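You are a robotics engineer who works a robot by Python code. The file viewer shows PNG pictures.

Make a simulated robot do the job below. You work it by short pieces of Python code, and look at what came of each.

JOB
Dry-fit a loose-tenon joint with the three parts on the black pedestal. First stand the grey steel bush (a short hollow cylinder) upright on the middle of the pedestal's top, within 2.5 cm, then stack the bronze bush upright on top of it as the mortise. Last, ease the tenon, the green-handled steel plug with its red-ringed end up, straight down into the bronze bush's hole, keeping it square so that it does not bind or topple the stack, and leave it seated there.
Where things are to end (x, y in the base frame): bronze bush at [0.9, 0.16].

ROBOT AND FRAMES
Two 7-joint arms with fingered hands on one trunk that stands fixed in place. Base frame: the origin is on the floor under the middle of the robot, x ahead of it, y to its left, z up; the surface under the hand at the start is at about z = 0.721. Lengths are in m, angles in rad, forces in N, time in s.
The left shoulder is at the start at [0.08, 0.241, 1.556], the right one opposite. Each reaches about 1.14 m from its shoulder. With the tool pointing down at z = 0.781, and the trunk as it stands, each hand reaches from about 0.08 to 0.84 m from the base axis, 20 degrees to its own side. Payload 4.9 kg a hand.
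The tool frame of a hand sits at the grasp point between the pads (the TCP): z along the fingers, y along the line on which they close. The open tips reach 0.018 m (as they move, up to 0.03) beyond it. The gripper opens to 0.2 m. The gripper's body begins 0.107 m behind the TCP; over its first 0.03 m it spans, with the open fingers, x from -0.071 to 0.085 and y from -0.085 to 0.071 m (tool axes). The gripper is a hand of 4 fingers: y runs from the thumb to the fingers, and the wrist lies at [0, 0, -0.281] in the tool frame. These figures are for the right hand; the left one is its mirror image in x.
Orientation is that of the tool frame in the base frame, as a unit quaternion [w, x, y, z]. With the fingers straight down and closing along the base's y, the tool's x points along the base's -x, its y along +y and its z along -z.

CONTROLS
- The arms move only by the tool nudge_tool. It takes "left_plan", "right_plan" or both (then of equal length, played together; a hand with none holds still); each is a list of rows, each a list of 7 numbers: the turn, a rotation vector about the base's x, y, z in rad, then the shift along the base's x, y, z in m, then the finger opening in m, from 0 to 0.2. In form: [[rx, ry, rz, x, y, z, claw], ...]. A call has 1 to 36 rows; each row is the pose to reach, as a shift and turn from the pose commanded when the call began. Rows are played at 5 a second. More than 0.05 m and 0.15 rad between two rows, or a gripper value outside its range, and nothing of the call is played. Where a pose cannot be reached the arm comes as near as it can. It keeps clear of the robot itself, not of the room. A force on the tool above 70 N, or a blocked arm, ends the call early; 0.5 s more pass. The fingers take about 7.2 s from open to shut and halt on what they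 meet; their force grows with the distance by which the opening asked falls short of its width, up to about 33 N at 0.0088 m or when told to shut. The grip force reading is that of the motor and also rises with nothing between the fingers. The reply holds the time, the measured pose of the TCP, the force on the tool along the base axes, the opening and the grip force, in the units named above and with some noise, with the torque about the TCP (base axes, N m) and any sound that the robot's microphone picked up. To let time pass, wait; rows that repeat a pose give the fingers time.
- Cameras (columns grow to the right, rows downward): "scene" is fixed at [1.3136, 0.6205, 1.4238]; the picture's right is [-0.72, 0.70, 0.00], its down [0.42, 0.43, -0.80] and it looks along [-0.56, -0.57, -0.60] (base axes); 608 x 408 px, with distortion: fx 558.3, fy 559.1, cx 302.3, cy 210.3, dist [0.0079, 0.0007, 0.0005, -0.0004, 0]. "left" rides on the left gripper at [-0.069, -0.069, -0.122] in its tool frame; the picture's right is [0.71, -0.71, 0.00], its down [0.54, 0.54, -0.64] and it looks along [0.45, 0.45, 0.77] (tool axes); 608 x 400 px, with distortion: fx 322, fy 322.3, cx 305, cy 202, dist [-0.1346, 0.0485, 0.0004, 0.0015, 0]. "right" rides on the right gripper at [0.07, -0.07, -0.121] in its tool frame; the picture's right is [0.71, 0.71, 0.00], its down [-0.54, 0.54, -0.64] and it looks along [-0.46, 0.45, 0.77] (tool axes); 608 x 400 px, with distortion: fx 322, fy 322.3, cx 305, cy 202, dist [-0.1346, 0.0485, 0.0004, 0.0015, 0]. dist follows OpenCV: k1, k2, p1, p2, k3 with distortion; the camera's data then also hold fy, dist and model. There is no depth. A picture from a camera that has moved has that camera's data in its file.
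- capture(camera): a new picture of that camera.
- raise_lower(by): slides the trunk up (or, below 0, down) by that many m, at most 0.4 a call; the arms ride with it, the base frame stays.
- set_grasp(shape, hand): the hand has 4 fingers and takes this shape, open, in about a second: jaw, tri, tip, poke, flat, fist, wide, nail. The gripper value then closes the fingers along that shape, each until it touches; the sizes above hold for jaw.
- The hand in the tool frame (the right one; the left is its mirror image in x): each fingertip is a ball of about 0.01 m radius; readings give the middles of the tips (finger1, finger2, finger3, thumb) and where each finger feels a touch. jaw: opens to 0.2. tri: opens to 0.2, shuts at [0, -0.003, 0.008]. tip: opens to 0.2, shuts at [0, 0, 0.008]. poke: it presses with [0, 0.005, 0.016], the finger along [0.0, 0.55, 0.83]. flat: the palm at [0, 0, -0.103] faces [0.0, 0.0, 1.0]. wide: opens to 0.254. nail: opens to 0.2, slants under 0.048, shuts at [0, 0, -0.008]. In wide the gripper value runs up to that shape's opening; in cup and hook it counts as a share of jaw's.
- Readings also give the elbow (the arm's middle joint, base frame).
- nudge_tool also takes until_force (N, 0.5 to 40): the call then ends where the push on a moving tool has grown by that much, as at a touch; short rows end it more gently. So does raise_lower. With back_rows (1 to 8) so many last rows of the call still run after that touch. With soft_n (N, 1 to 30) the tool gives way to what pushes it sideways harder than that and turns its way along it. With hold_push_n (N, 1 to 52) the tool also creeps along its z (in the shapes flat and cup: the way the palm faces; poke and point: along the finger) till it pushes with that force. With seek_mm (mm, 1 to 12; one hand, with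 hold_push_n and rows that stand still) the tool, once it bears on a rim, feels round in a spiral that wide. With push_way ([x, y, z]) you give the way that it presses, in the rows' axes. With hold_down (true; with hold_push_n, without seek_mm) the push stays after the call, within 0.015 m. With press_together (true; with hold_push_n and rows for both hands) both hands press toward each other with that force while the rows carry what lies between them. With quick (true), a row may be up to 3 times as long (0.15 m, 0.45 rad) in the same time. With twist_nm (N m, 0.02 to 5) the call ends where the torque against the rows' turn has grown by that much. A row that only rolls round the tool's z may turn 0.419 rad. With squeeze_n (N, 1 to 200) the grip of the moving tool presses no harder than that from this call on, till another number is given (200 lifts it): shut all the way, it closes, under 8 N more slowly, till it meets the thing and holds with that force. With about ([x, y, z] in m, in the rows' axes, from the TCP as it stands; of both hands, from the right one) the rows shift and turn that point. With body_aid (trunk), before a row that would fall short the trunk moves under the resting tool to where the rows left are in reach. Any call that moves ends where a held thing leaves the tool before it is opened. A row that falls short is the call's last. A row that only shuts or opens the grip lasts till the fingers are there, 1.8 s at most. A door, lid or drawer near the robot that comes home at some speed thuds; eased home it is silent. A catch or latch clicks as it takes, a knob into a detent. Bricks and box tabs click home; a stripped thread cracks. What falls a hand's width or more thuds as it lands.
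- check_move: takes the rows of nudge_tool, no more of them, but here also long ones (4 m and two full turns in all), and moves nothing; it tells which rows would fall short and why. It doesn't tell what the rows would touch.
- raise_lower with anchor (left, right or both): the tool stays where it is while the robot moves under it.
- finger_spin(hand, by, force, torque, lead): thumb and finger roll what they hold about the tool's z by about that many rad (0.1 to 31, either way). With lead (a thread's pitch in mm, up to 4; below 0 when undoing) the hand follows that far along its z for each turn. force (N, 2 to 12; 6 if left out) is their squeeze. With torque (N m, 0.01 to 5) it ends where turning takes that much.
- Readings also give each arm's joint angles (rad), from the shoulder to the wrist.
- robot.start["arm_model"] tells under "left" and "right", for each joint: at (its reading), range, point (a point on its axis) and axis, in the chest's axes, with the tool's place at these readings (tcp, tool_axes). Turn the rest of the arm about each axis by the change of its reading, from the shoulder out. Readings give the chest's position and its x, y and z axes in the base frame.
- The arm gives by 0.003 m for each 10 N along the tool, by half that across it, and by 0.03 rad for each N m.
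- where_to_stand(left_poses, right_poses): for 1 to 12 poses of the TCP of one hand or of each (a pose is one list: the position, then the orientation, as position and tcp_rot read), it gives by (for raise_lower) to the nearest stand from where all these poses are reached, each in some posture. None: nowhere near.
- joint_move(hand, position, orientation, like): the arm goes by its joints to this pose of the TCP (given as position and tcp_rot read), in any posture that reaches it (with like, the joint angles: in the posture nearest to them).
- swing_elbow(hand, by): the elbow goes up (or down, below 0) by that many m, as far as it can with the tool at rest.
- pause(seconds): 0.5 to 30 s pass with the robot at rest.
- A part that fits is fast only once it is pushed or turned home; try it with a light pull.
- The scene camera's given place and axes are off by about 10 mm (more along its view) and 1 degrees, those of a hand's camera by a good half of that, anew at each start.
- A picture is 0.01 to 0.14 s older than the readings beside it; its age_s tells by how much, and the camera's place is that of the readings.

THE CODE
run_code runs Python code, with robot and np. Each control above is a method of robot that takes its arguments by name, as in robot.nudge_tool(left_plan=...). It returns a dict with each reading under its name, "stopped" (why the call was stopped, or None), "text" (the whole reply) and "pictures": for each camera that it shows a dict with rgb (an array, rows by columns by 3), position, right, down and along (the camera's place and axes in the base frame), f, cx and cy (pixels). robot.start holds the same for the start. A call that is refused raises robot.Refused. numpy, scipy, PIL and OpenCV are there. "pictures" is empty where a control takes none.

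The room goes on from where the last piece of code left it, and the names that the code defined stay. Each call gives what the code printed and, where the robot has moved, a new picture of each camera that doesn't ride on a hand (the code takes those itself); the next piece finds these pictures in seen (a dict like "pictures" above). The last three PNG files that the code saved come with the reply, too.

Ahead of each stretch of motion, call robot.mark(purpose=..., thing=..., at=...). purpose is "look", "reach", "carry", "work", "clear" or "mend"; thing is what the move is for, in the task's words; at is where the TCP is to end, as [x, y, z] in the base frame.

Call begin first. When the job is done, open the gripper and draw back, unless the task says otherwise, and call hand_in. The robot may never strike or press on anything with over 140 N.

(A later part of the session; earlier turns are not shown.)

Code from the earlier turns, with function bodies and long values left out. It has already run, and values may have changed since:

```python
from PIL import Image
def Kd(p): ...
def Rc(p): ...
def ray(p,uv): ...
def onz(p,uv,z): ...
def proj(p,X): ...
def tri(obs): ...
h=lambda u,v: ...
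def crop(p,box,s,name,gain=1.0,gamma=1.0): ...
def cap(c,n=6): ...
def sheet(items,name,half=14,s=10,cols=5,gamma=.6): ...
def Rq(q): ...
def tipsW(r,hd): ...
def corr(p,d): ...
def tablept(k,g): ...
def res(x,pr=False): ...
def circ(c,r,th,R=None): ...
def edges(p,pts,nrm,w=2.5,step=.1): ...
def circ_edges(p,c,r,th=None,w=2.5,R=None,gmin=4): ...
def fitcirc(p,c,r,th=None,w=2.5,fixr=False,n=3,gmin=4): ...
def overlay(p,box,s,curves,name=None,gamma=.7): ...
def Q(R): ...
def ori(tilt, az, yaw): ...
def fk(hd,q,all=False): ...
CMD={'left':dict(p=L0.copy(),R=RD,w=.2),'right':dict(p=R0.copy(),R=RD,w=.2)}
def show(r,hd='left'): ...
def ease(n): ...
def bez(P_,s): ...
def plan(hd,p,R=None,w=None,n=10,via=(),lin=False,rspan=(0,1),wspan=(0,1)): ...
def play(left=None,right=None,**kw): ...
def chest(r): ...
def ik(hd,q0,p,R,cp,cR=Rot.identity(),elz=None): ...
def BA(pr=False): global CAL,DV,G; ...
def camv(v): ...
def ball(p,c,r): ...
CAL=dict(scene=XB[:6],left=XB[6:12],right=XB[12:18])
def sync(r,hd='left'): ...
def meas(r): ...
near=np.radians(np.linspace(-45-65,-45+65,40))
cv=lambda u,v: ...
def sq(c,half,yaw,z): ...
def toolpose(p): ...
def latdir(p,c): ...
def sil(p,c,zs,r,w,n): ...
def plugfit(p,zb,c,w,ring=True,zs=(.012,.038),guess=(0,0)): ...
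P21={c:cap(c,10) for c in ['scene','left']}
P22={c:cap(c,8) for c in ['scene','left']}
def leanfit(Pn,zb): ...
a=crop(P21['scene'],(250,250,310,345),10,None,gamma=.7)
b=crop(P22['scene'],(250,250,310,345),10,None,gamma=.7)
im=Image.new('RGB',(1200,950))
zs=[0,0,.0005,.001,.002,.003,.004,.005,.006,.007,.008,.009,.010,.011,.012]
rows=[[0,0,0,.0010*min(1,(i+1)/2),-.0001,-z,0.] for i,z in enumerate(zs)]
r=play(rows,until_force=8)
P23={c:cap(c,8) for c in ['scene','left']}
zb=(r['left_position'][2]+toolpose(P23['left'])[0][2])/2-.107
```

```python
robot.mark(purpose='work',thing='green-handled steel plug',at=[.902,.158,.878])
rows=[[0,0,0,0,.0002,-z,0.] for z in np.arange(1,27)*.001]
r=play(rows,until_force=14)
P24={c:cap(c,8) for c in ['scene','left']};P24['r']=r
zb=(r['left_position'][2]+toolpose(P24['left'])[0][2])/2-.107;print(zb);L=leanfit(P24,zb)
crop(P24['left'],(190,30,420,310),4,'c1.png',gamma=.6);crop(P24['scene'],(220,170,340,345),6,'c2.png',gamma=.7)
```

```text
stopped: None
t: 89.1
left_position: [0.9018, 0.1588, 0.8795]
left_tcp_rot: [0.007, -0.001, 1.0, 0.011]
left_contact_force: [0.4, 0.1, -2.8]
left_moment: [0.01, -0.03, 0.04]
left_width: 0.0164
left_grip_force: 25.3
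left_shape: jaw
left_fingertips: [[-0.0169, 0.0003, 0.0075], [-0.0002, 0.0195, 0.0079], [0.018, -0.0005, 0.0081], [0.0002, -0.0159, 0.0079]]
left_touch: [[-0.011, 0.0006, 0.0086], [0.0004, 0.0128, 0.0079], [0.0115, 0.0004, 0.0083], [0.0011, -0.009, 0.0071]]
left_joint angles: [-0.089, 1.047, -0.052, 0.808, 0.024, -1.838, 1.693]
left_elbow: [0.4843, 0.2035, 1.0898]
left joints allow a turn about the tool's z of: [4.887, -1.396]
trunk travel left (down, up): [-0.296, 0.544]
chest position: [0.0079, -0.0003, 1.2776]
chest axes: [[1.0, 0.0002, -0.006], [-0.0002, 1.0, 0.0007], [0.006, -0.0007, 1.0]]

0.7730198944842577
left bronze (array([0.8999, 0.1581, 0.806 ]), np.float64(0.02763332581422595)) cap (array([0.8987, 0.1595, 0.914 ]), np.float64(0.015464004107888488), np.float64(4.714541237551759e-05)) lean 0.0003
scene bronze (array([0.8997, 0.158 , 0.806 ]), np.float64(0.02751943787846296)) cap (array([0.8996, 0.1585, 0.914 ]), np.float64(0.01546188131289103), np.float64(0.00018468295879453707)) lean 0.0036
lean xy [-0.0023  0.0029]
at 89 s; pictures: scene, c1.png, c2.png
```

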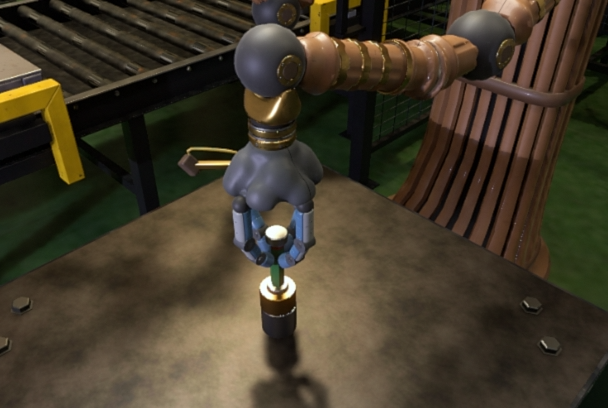

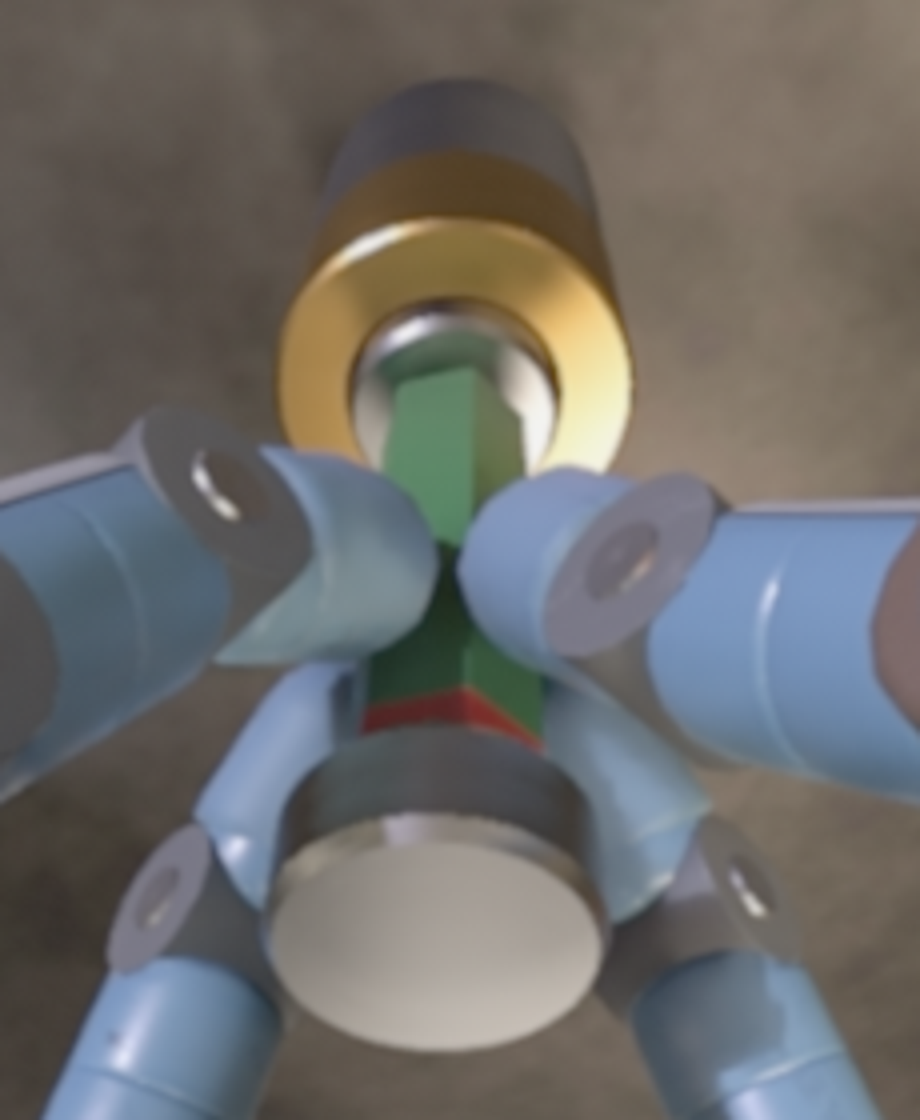

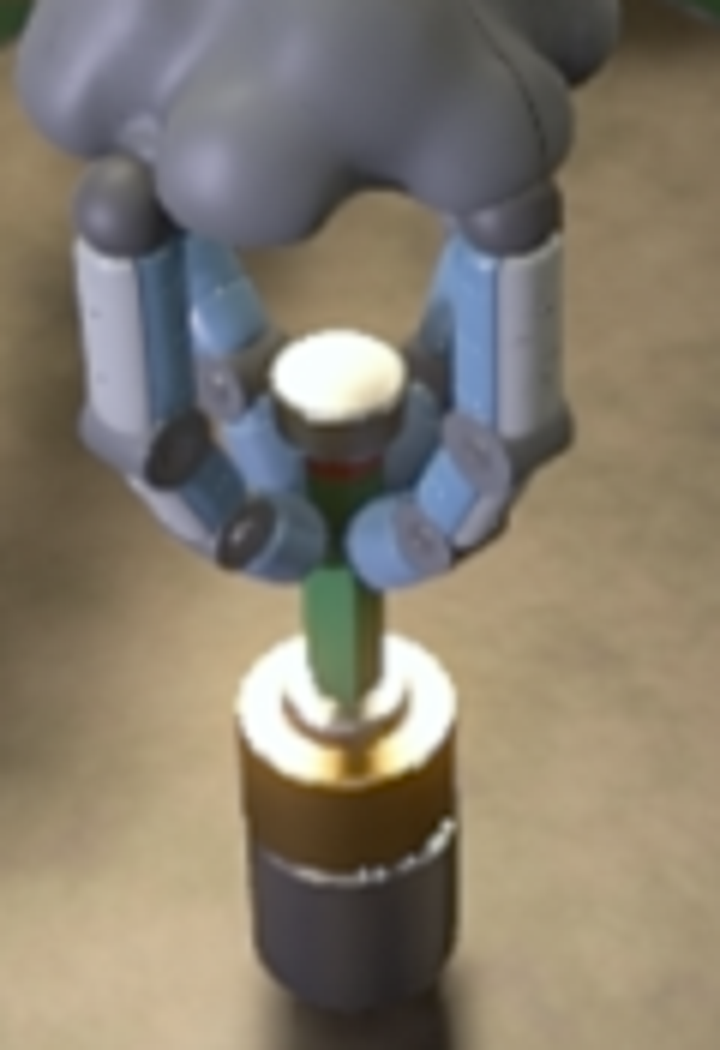

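```python
robot.mark(purpose='work',thing='green-handled steel plug',at=[.902,.158,.875])
rows=[[0,0,0,0,0,-z,0.] for z in np.arange(1,13)*.0008]
r=play(rows,until_force=10)
P25={c:cap(c,8) for c in ['scene','left']};P25['r']=r
zb=(r['left_position'][2]+toolpose(P25['left'])[0][2])/2-.107;print(zb);L=leanfit(P25,zb)
crop(P25['left'],(190,30,420,310),4,'c1.png',gamma=.6);crop(P25['scene'],(220,170,340,345),6,'c2.png',gamma=.7)
```

```text
stopped: None
t: 91.7
left_position: [0.9015, 0.1581, 0.872]
left_tcp_rot: [0.006, 0.0, 1.0, 0.01]
left_contact_force: [-2.5, 1.4, -0.5]
left_moment: [0.0, 0.06, -0.02]
left_width: 0.016
left_grip_force: 24.6
left_shape: jaw
left_fingertips: [[-0.0169, 0.0003, 0.0075], [-0.0002, 0.0195, 0.0079], [0.018, -0.0005, 0.0081], [0.0002, -0.0159, 0.0079]]
left_touch: [[-0.0102, 0.0007, 0.0084], [0.0003, 0.0128, 0.008], [0.0107, 0.0014, 0.0083], [0.0005, -0.009, 0.007]]
left_joint angles: [-0.089, 1.045, -0.051, 0.787, 0.023, -1.819, 1.693]
left_elbow: [0.4843, 0.2035, 1.0898]
left joints allow a turn about the tool's z of: [4.887, -1.396]
trunk travel left (down, up): [-0.296, 0.544]
chest position: [0.0066, -0.0008, 1.2782]
chest axes: [[1.0, 0.0, -0.0053], [0.0001, 1.0, 0.0008], [0.0053, -0.0008, 1.0]]

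0.7648807720065608
left bronze (array([0.9   , 0.1605, 0.806 ]), np.float64(0.027699880495626994)) cap (array([0.8998, 0.1608, 0.9059]), np.float64(0.015333984760996927), np.float64(4.046339868667495e-05)) lean 0.0007
scene bronze (array([0.8994, 0.1586, 0.806 ]), np.float64(0.027483749396727094)) cap (array([0.9002, 0.1595, 0.9059]), np.float64(0.015395351675144548), np.float64(0.00019274633029884008)) lean -0.0002
lean xy [0.0006 0.0004]
at 92 s; pictures: scene, c1.png, c2.png
```

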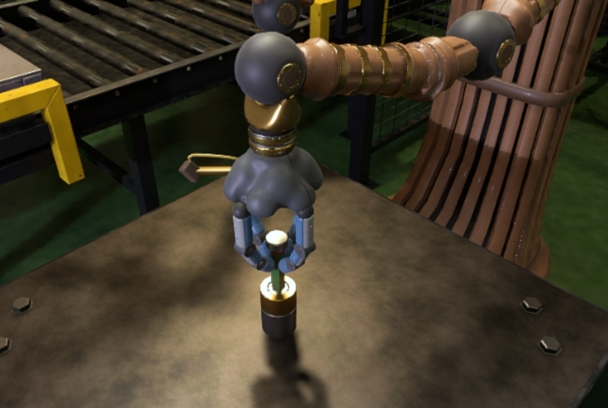

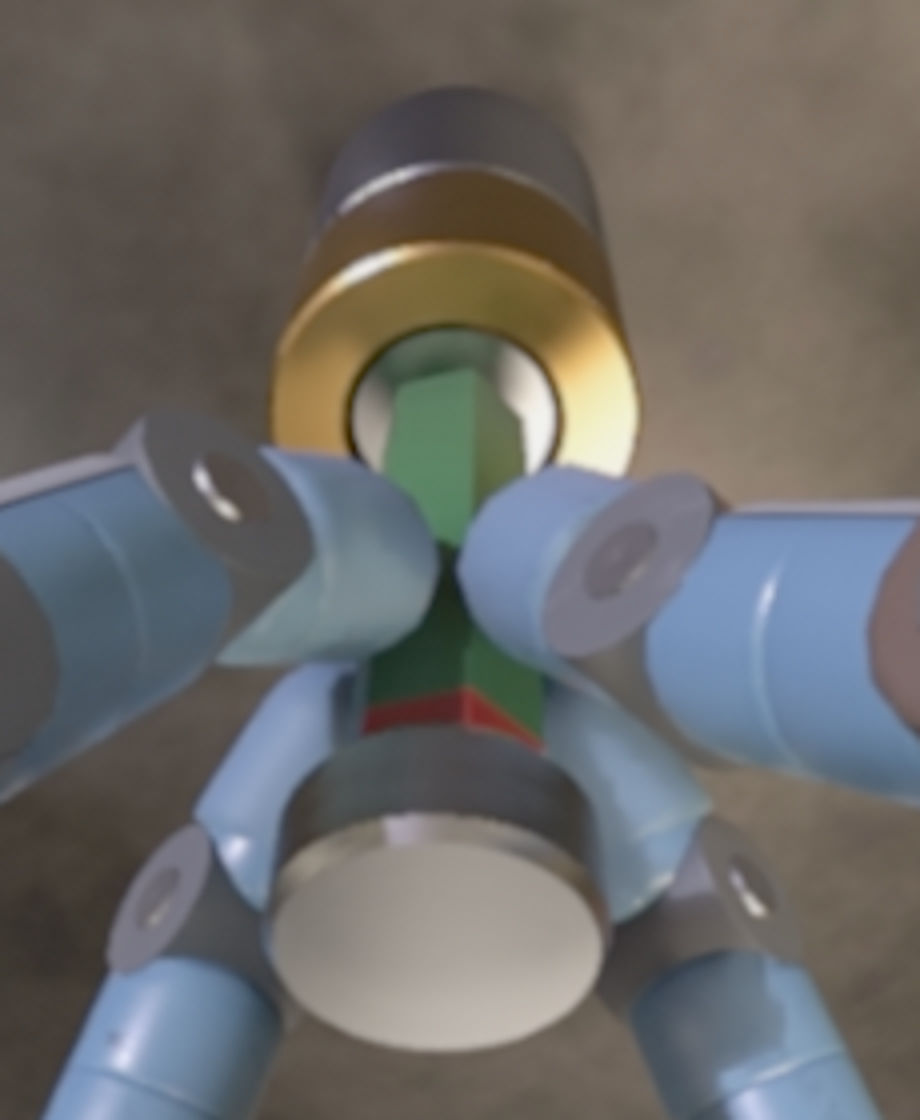

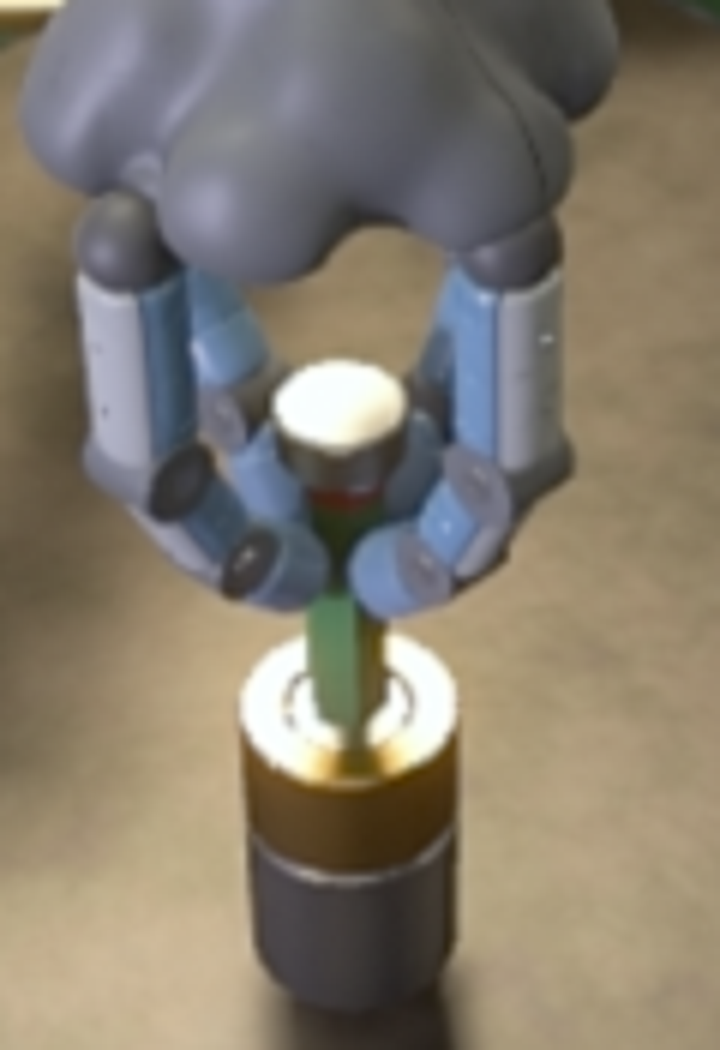

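```python
robot.mark(purpose='work',thing='green-handled steel plug',at=[.9012,.1583,.880])
c=CMD['left']['p']
rows=plan('left',c+[-.0004,.0002,.0105],n=9,via=[c+[-.0004,.0002,.001]])
r=play(rows,until_force=12)
P26={c:cap(c,8) for c in ['scene','left']};P26['r']=r
zb=(r['left_position'][2]+toolpose(P26['left'])[0][2])/2-.107;print(zb);L=leanfit(P26,zb)
crop(P26['left'],(240,30,370,160),8,'c1.png',gamma=.6);crop(P26['scene'],(240,220,320,345),8,'c2.png',gamma=.7)
```

```text
stopped: None
t: 93.9
left_position: [0.9025, 0.159, 0.8794]
left_tcp_rot: [0.006, 0.0, 1.0, 0.01]
left_contact_force: [0.5, -0.6, -5.4]
left_moment: [-0.04, 0.0, 0.03]
left_width: 0.0159
left_grip_force: 25.0
left_shape: jaw
left_fingertips: [[-0.0169, 0.0003, 0.0075], [-0.0002, 0.0195, 0.0079], [0.018, -0.0005, 0.0081], [0.0002, -0.0159, 0.0079]]
left_touch: [[-0.01, 0.0011, 0.0079], [0.0004, 0.013, 0.0084], [0.0103, 0.0014, 0.0079], [0.0004, -0.0088, 0.0071]]
left_joint angles: [-0.089, 1.045, -0.049, 0.81, 0.023, -1.84, 1.691]
left_elbow: [0.4843, 0.2035, 1.0898]
left joints allow a turn about the tool's z of: [4.887, -1.396]
trunk travel left (down, up): [-0.296, 0.544]
chest position: [0.0074, -0.0011, 1.2781]
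chest axes: [[1.0, 0.0, -0.0064], [0.0, 1.0, 0.0007], [0.0064, -0.0007, 1.0]]

0.7729344023622282
left bronze (array([0.9002, 0.1595, 0.806 ]), np.float64(0.027652481746995108)) cap (array([0.8994, 0.1605, 0.9139]), np.float64(0.015435276578825952), np.float64(4.367150360305716e-05)) lean 0.0012
scene bronze (array([0.9  , 0.159, 0.806]), np.float64(0.027499689678647847)) cap (array([0.9   , 0.1597, 0.9139]), np.float64(0.015374602084774841), np.float64(0.00017594117472632606)) lean 0.0033
lean xy [-0.0014  0.0033]
at 94 s; pictures: scene, c1.png, c2.png
```

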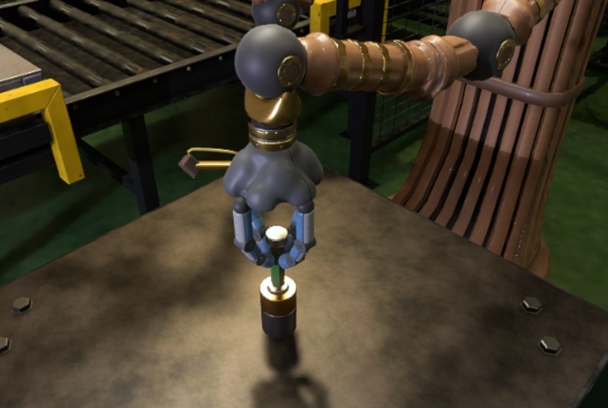

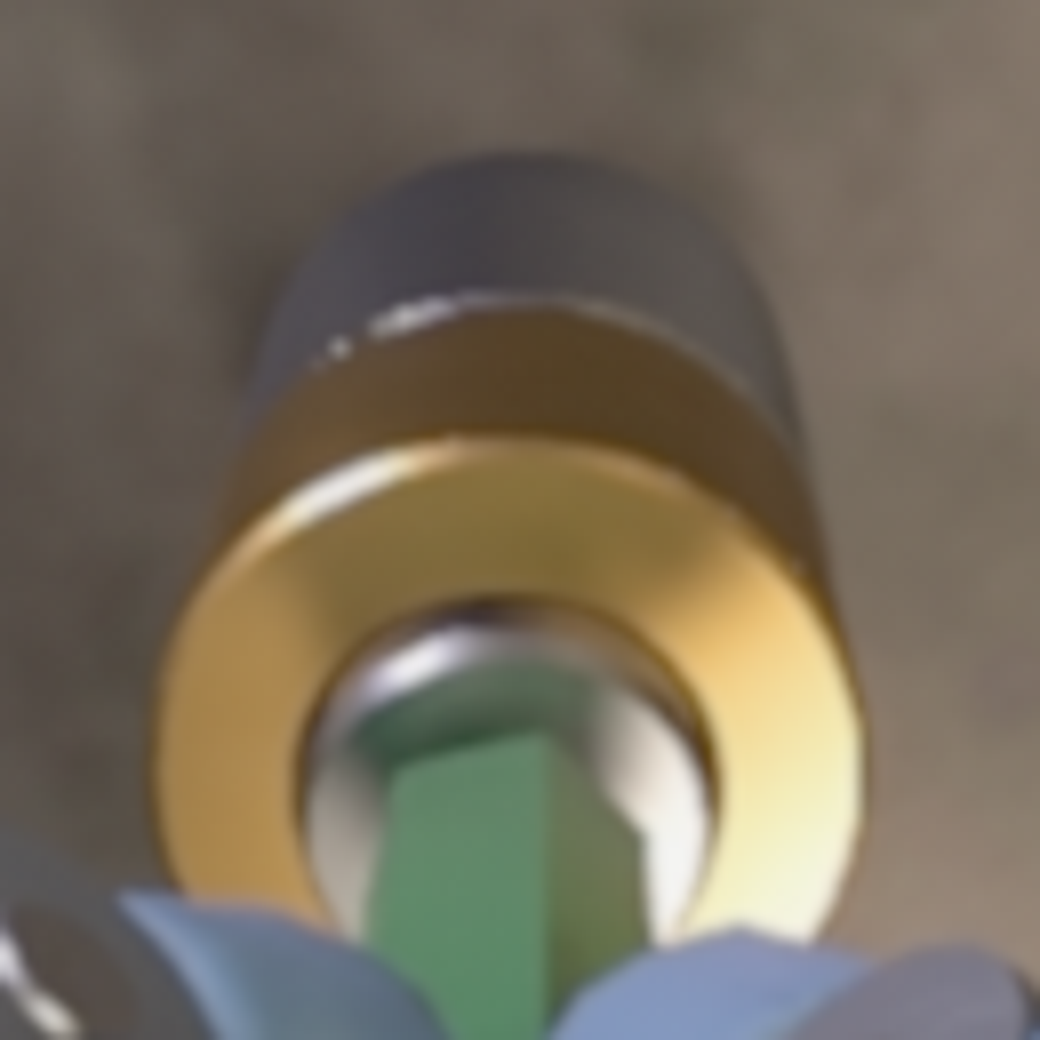

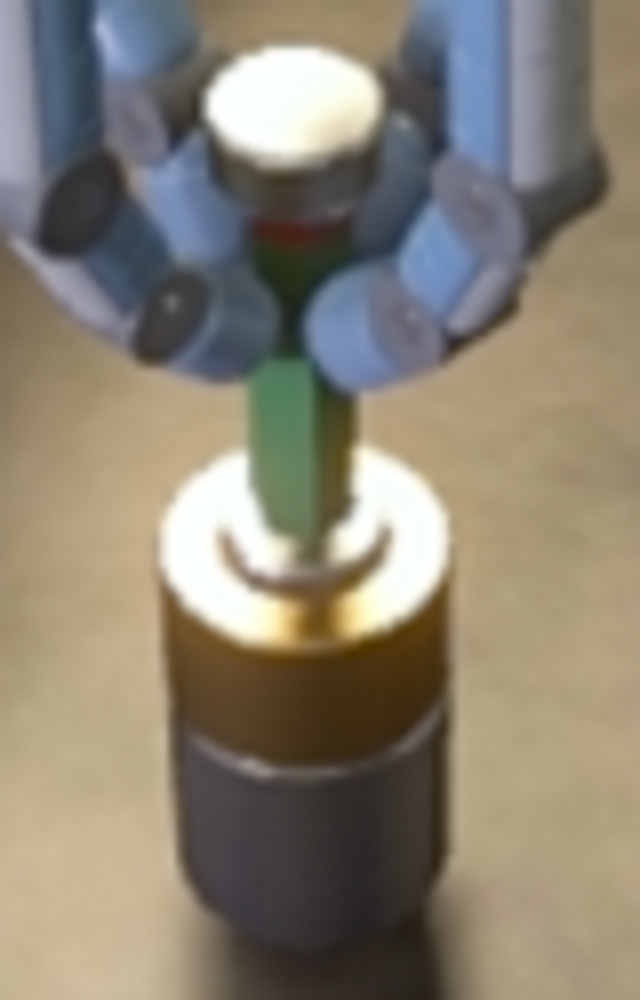

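```python
robot.mark(purpose='work',thing='green-handled steel plug',at=[.905,.1615,.878])
c=CMD['left']['p']
r=play(plan('left',c+[.0029,.0028,0],n=7),until_force=6)
P27={c:cap(c,8) for c in ['scene','left']};P27['r']=r
zb=(r['left_position'][2]+toolpose(P27['left'])[0][2])/2-.107;print(zb)
def stackfit(Pn,cb_):
    q=corr(Pn['left'],CAL['left']);a=np.radians(-45)
    side=a+np.radians(np.r_[np.linspace(-115,-60,25),np.linspace(60,115,25)])
    b=fitcirc(q,[*cb_,.806],.028,th=side,w=5);s=fitcirc(q,[.900,.1593,.722],.0283,th=near,w=4,gmin=1.5)
    n=latdir(q,b[0]);print('bronze',b[:3],'steel',s[:3],'lateral offset mm %.2f'%((b[0]-s[0])@n*1e3))
    S=corr(Pn['scene'],CAL['scene']);print('scene bronze',fitcirc(S,[*cb_,.806],.028,th=side+np.radians(93),w=2.5)[:2])
stackfit(P25,[.9,.16]);stackfit(P27,[.903,.162])
crop(P27['left'],(240,30,370,160),8,'c1.png',gamma=.6);crop(P27['scene'],(240,220,320,345),8,'c2.png',gamma=.7)
```

```text
stopped: None
t: 95.6
left_position: [0.9029, 0.1604, 0.8806]
left_tcp_rot: [0.007, -0.002, 1.0, 0.011]
left_contact_force: [-1.5, -1.3, -1.0]
left_moment: [-0.05, 0.06, 0.0]
left_width: 0.0159
left_grip_force: 25.4
left_shape: jaw
left_fingertips: [[-0.0169, 0.0003, 0.0075], [-0.0002, 0.0195, 0.0079], [0.018, -0.0005, 0.0081], [0.0002, -0.0159, 0.0079]]
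left_touch: [[-0.0096, 0.0008, 0.0072], [-0.0002, 0.0126, 0.008], [0.0113, 0.0008, 0.0081], [0.0011, -0.0088, 0.0071]]
left_joint angles: [-0.087, 1.052, -0.051, 0.798, 0.021, -1.831, 1.689]
left_elbow: [0.4886, 0.2026, 1.0908]
left joints allow a turn about the tool's z of: [4.887, -1.396]
trunk travel left (down, up): [-0.296, 0.544]
chest position: [0.0069, -0.0013, 1.2781]
chest axes: [[1.0, 0.0, -0.006], [0.0, 1.0, 0.0008], [0.006, -0.0008, 1.0]]

0.7739114061786334
bronze (array([0.9001, 0.1604, 0.806 ]), np.float64(0.02767900043691329), np.float64(0.00011242402955821337)) steel (array([0.9002, 0.1602, 0.722 ]), np.float64(0.028460862778973573), np.float64(7.753910184737922e-05)) lateral offset mm 0.04
scene bronze (array([0.8994, 0.1586, 0.806 ]), np.float64(0.02747540817795806))
bronze (array([0.9007, 0.1623, 0.806 ]), np.float64(0.027721481313454383), np.float64(6.521078351902007e-05)) steel (array([0.8992, 0.1605, 0.722 ]), np.float64(0.028444780795479588), np.float64(8.995724285782922e-05)) lateral offset mm 2.32
scene bronze (array([0.9012, 0.1606, 0.806 ]), np.float64(0.027516582797773106))
at 96 s; pictures: scene, c1.png, c2.png
```

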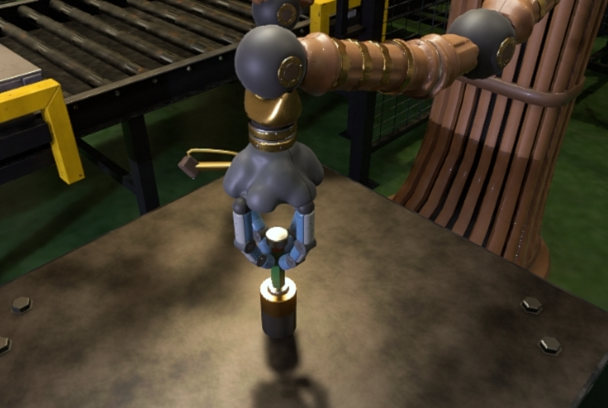

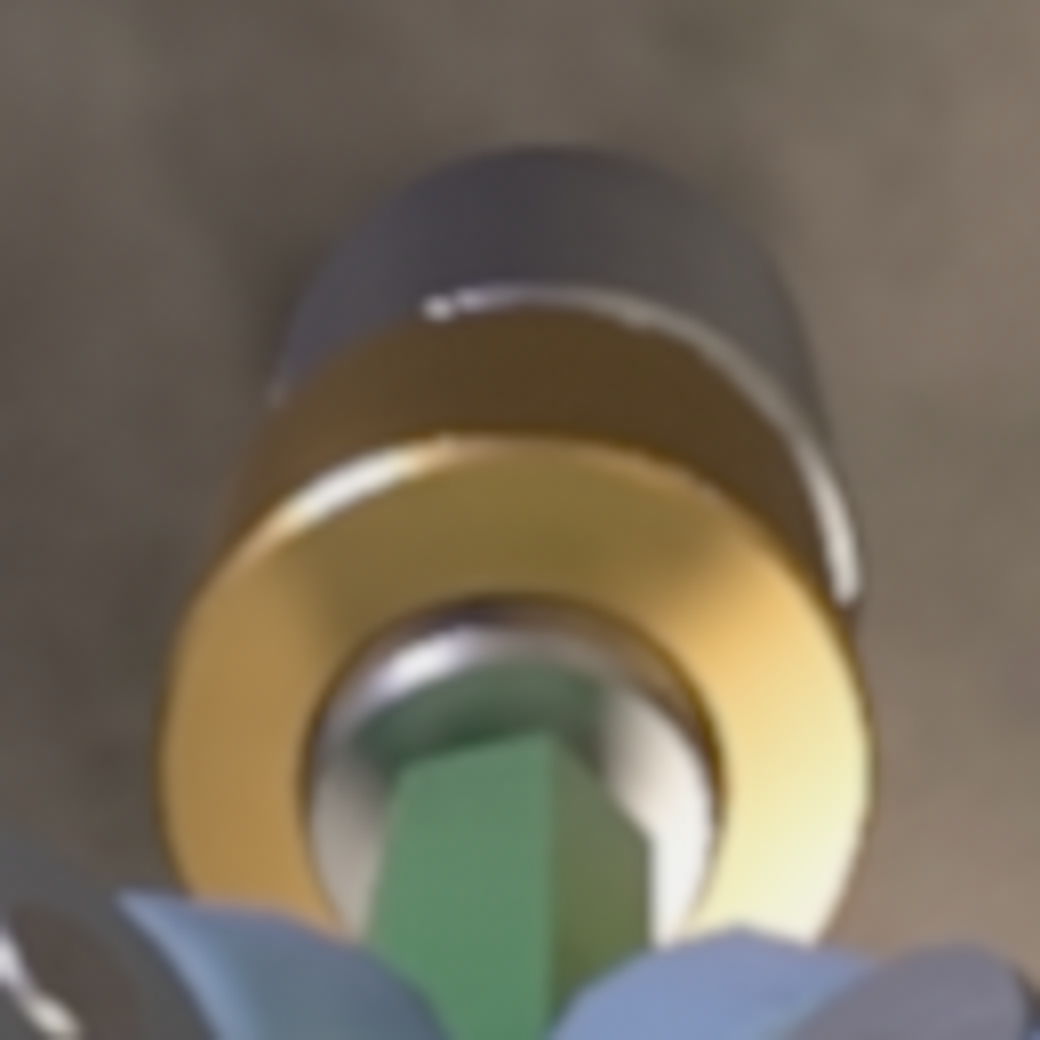

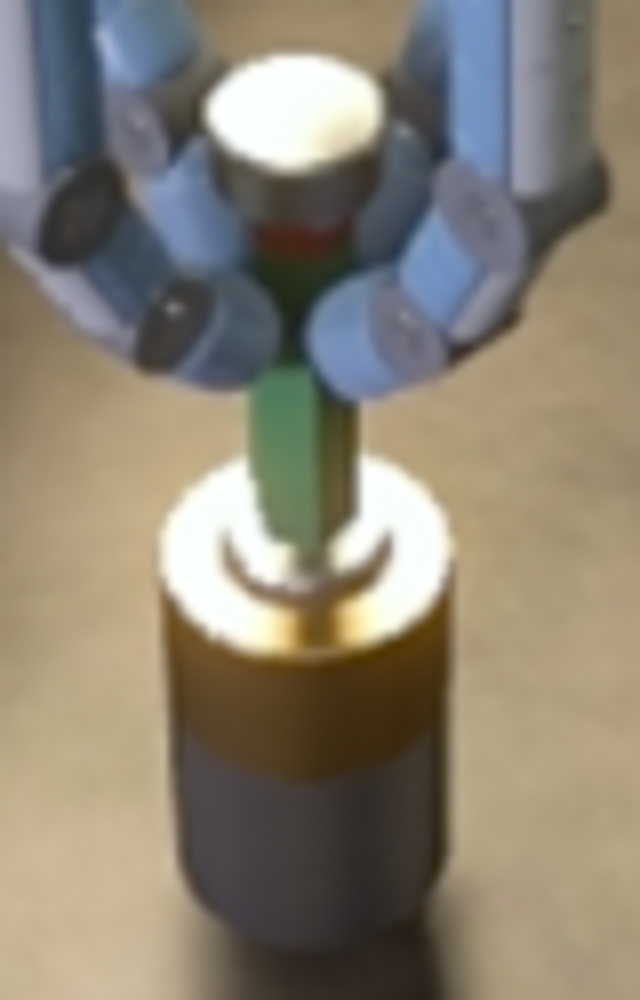

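```python
robot.mark(purpose='work',thing='green-handled steel plug',at=[.9045,.1615,.878])
n1=np.array([.72,.69])
rows=[[0,0,0,*(n1*s),-z,0.] for s,z in [(.0005,-.0002),(.0012,-.0004),(.0019,-.0004),(.0019,-.0003),(.0013,0),(.0008,.0005),(.0007,.0012),(.0007,.0019),(.0007,.0026),(.0007,.0033),(.0007,.004),(.0007,.0047),(.0007,.0054)]]
r=play(rows,until_force=9)
P28={c:cap(c,8) for c in ['scene','left']};P28['r']=r
zb=(r['left_position'][2]+toolpose(P28['left'])[0][2])/2-.107;print(zb)
stackfit(P28,[.903,.162])
crop(P28['left'],(240,30,370,160),8,'c1.png',gamma=.6);crop(P28['scene'],(240,220,320,345),8,'c2.png',gamma=.7)
```

```text
stopped: None
t: 98.4
left_position: [0.906, 0.1604, 0.878]
left_tcp_rot: [0.009, -0.001, 1.0, 0.014]
left_contact_force: [1.2, 1.2, 3.1]
left_moment: [-0.01, 0.02, 0.01]
left_width: 0.0156
left_grip_force: 25.0
left_shape: jaw
left_fingertips: [[-0.0169, 0.0003, 0.0075], [-0.0002, 0.0195, 0.0079], [0.018, -0.0005, 0.0081], [0.0002, -0.0159, 0.0079]]
left_touch: [[-0.0107, 0.0007, 0.0076], [-0.0003, 0.0129, 0.0085], [0.0116, 0.0008, 0.0076], [0.0007, -0.0089, 0.0077]]
left_joint angles: [-0.087, 1.058, -0.051, 0.78, 0.017, -1.819, 1.689]
left_elbow: [0.4868, 0.2043, 1.0941]
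left joints allow a turn about the tool's z of: [4.887, -1.396]
trunk travel left (down, up): [-0.296, 0.544]
chest position: [0.0081, -0.0003, 1.2775]
chest axes: [[1.0, 0.0, -0.0055], [0.0, 1.0, 0.0007], [0.0055, -0.0007, 1.0]]

0.7708042945569955
bronze (array([0.9051, 0.163 , 0.806 ]), np.float64(0.02759394124501241), np.float64(0.0001163826648846681)) steel (array([0.901 , 0.1601, 0.722 ]), np.float64(0.028329024338408112), np.float64(8.171650358933594e-05)) lateral offset mm 5.00
scene bronze (array([0.9037, 0.1619, 0.806 ]), np.float64(0.027556821043523368))
at 98 s; pictures: scene, c1.png, c2.png
```

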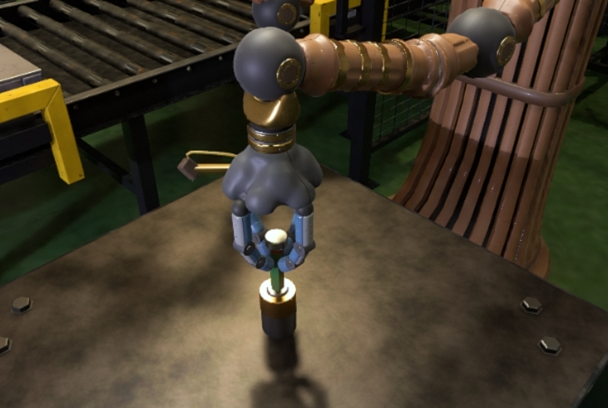

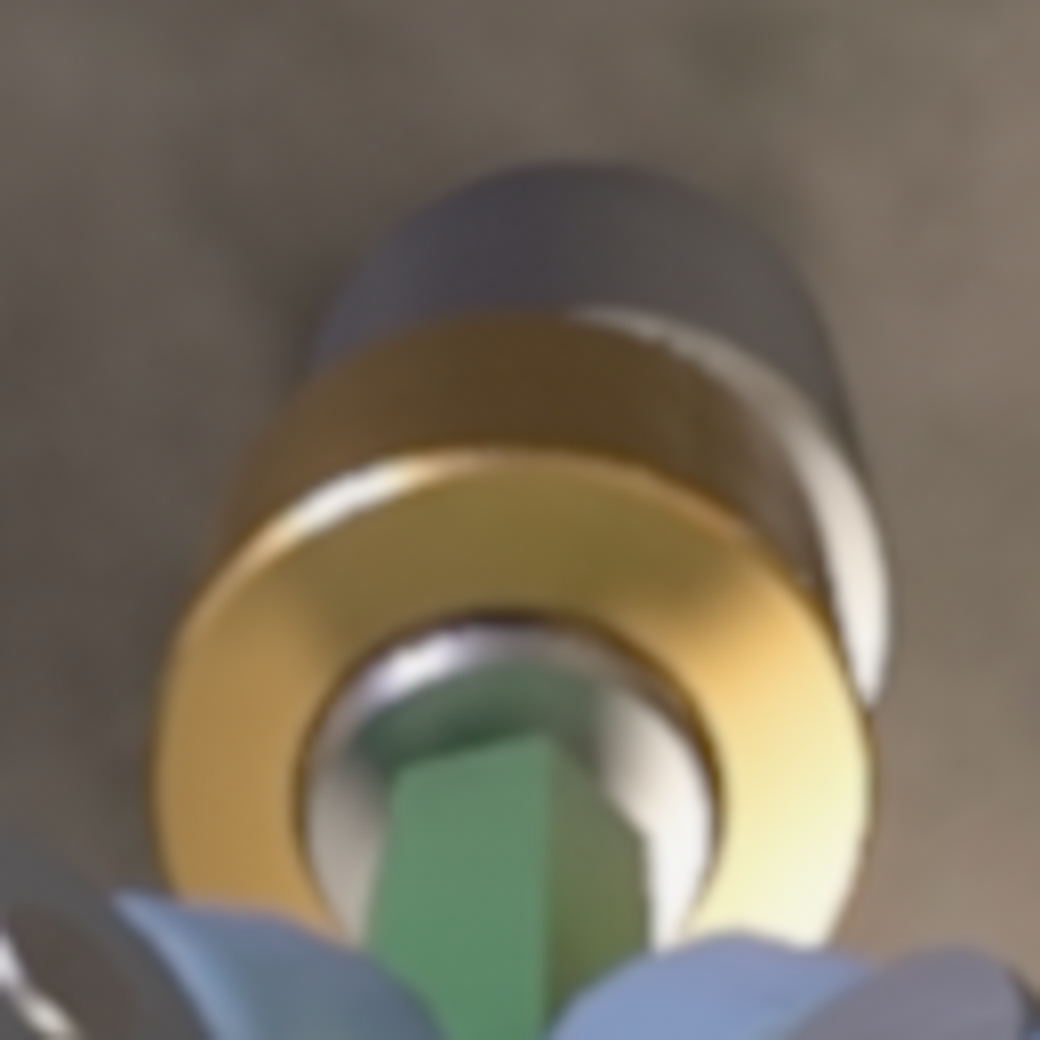

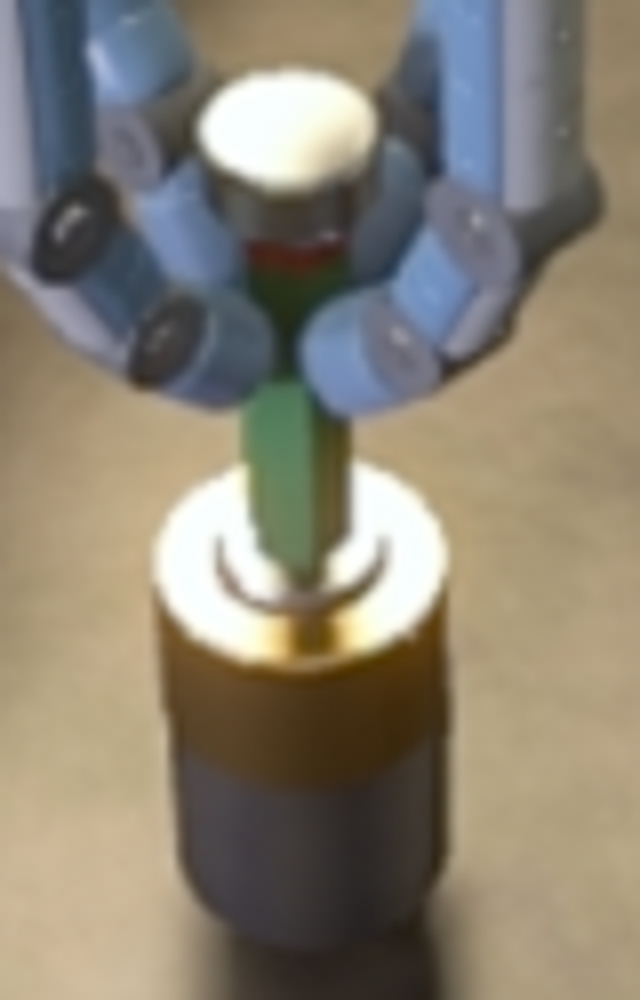

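```python
robot.mark(purpose='work',thing='green-handled steel plug',at=[.9048,.160,.878])
n2=np.array([.8,.6])
rows=[[0,0,0,*(-n2*s),z,0.] for s,z in [(.0002,.0006),(.0006,.0012),(.001,.0014),(.0013,.0014),(.0013,.001)]]
r=play(rows)
P29={c:cap(c,8) for c in ['scene','left']};P29['r']=r
zb=(r['left_position'][2]+toolpose(P29['left'])[0][2])/2-.107;print(zb)
stackfit(P29,[.903,.162])
crop(P29['left'],(240,30,370,160),8,'c1.png',gamma=.6);crop(P29['scene'],(240,220,320,345),8,'c2.png',gamma=.7)
```

```text
stopped: None
t: 99.8
left_position: [0.9046, 0.1586, 0.8782]
left_tcp_rot: [0.009, -0.001, 1.0, 0.014]
left_contact_force: [1.1, 0.5, 1.7]
left_moment: [-0.03, -0.02, 0.01]
left_width: 0.0156
left_grip_force: 25.1
left_shape: jaw
left_fingertips: [[-0.0169, 0.0003, 0.0075], [-0.0002, 0.0195, 0.0079], [0.018, -0.0005, 0.0081], [0.0002, -0.0159, 0.0079]]
left_touch: [[-0.0105, 0.0008, 0.0079], [0.0, 0.0129, 0.008], [0.0111, 0.0004, 0.0075], [-0.0001, -0.0087, 0.007]]
left_joint angles: [-0.087, 1.052, -0.051, 0.791, 0.017, -1.822, 1.689]
left_elbow: [0.4863, 0.204, 1.0927]
left joints allow a turn about the tool's z of: [4.887, -1.396]
trunk travel left (down, up): [-0.296, 0.544]
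chest position: [0.0082, -0.0004, 1.2775]
chest axes: [[1.0, -0.0001, -0.0056], [0.0001, 1.0, 0.0008], [0.0056, -0.0008, 1.0]]

0.7707111678925497
bronze (array([0.9034, 0.1619, 0.806 ]), np.float64(0.0276135678591423), np.float64(0.00012882060618684896)) steel (array([0.8997, 0.1592, 0.722 ]), np.float64(0.028273359898145705), np.float64(8.306753239811782e-05)) lateral offset mm 4.62
scene bronze (array([0.9028, 0.1612, 0.806 ]), np.float64(0.02755171759623511))
at 100 s; pictures: scene, c1.png, c2.png
```

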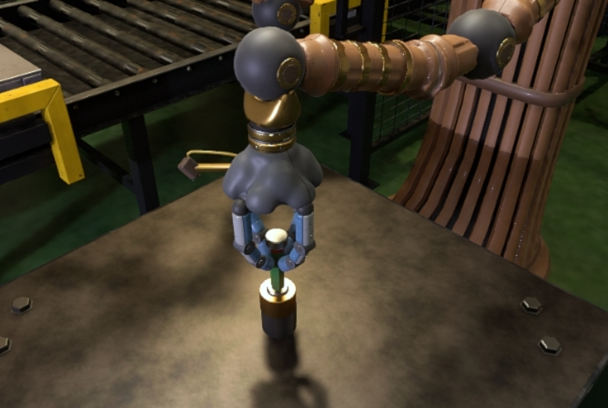

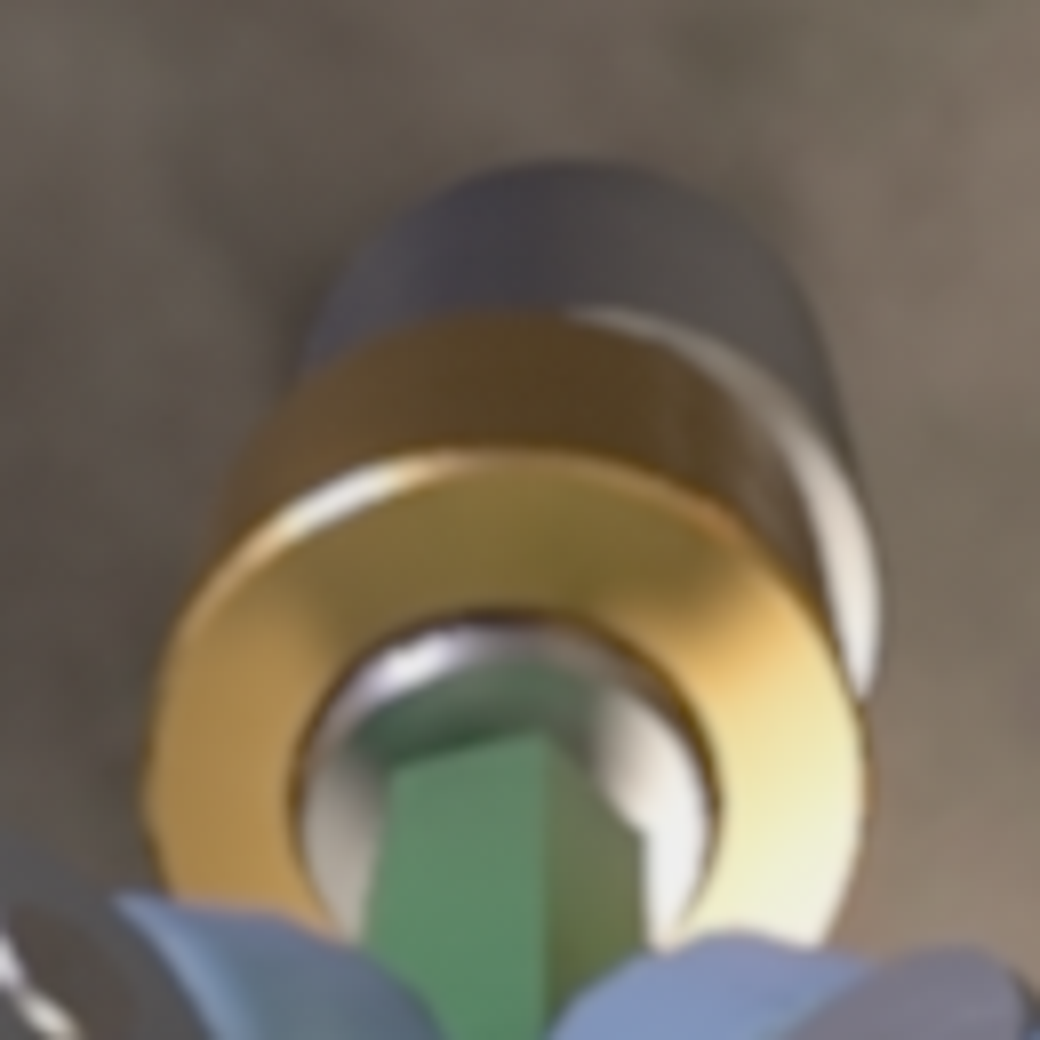

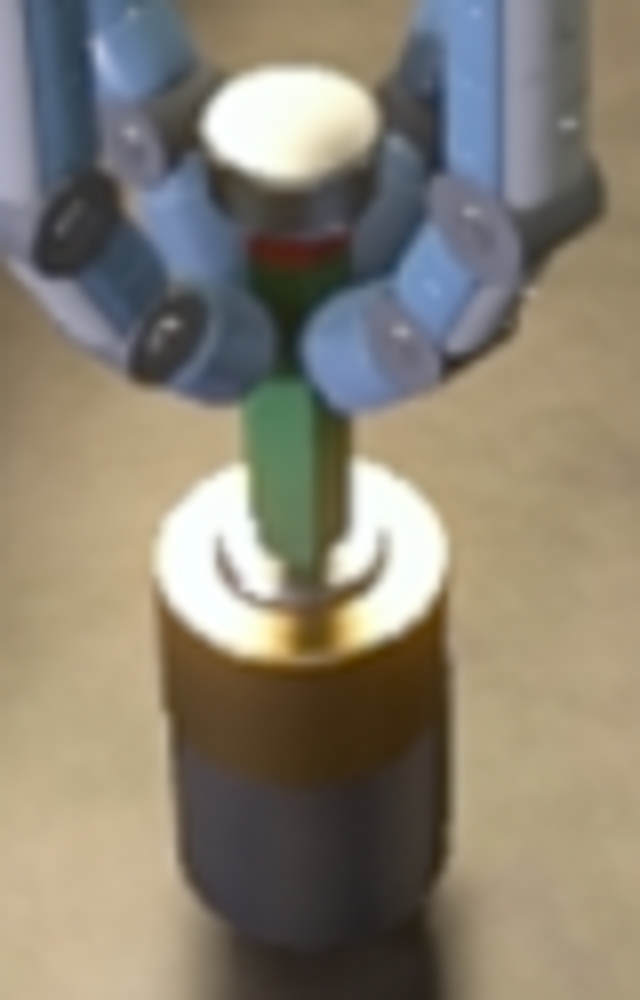

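```python
robot.mark(purpose='clear',thing='green-handled steel plug',at=[.9046,.159,1.06])
r=play([[0,0,0,0,0,0,.066]])
P30={c:cap(c,8) for c in ['scene','left']};P30['r']=r
stackfit(P30,[.903,.162])
crop(P30['left'],(170,30,440,310),4,'c1.png',gamma=.6);crop(P30['scene'],(230,210,330,345),8,'c2.png',gamma=.7)
```

```text
stopped: None
t: 102.2
left_position: [0.9036, 0.1603, 0.8775]
left_tcp_rot: [0.008, -0.001, 1.0, 0.014]
left_contact_force: [0.0, 0.5, 0.0]
left_mean force: [0.62, 0.26, -0.05]
left_moment: [0.0, 0.01, -0.01]
left_width: 0.0671
left_grip_force: 0.0
left_shape: jaw
left_fingertips: [[-0.0421, -0.0001, 0.0077], [-0.0003, 0.0425, 0.0074], [0.0423, 0.0002, 0.0083], [-0.0008, -0.0426, 0.008]]
left_joint angles: [-0.087, 1.051, -0.051, 0.796, 0.017, -1.826, 1.691]
left_elbow: [0.4877, 0.2018, 1.0917]
left joints allow a turn about the tool's z of: [4.887, -1.396]
trunk travel left (down, up): [-0.296, 0.544]
chest position: [0.0084, -0.0005, 1.2775]
chest axes: [[1.0, 0.0, -0.0058], [0.0, 1.0, 0.0008], [0.0058, -0.0008, 1.0]]

bronze (array([0.9032, 0.1617, 0.806 ]), np.float64(0.027935269853601185), np.float64(0.00018652661889153634)) steel (array([0.8987, 0.1598, 0.722 ]), np.float64(0.02848332347948018), np.float64(7.784676143003134e-05)) lateral offset mm 4.64
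scene bronze (array([0.9027, 0.1616, 0.806 ]), np.float64(0.027504740048273486))
at 102 s; pictures: scene, c1.png, c2.png
```

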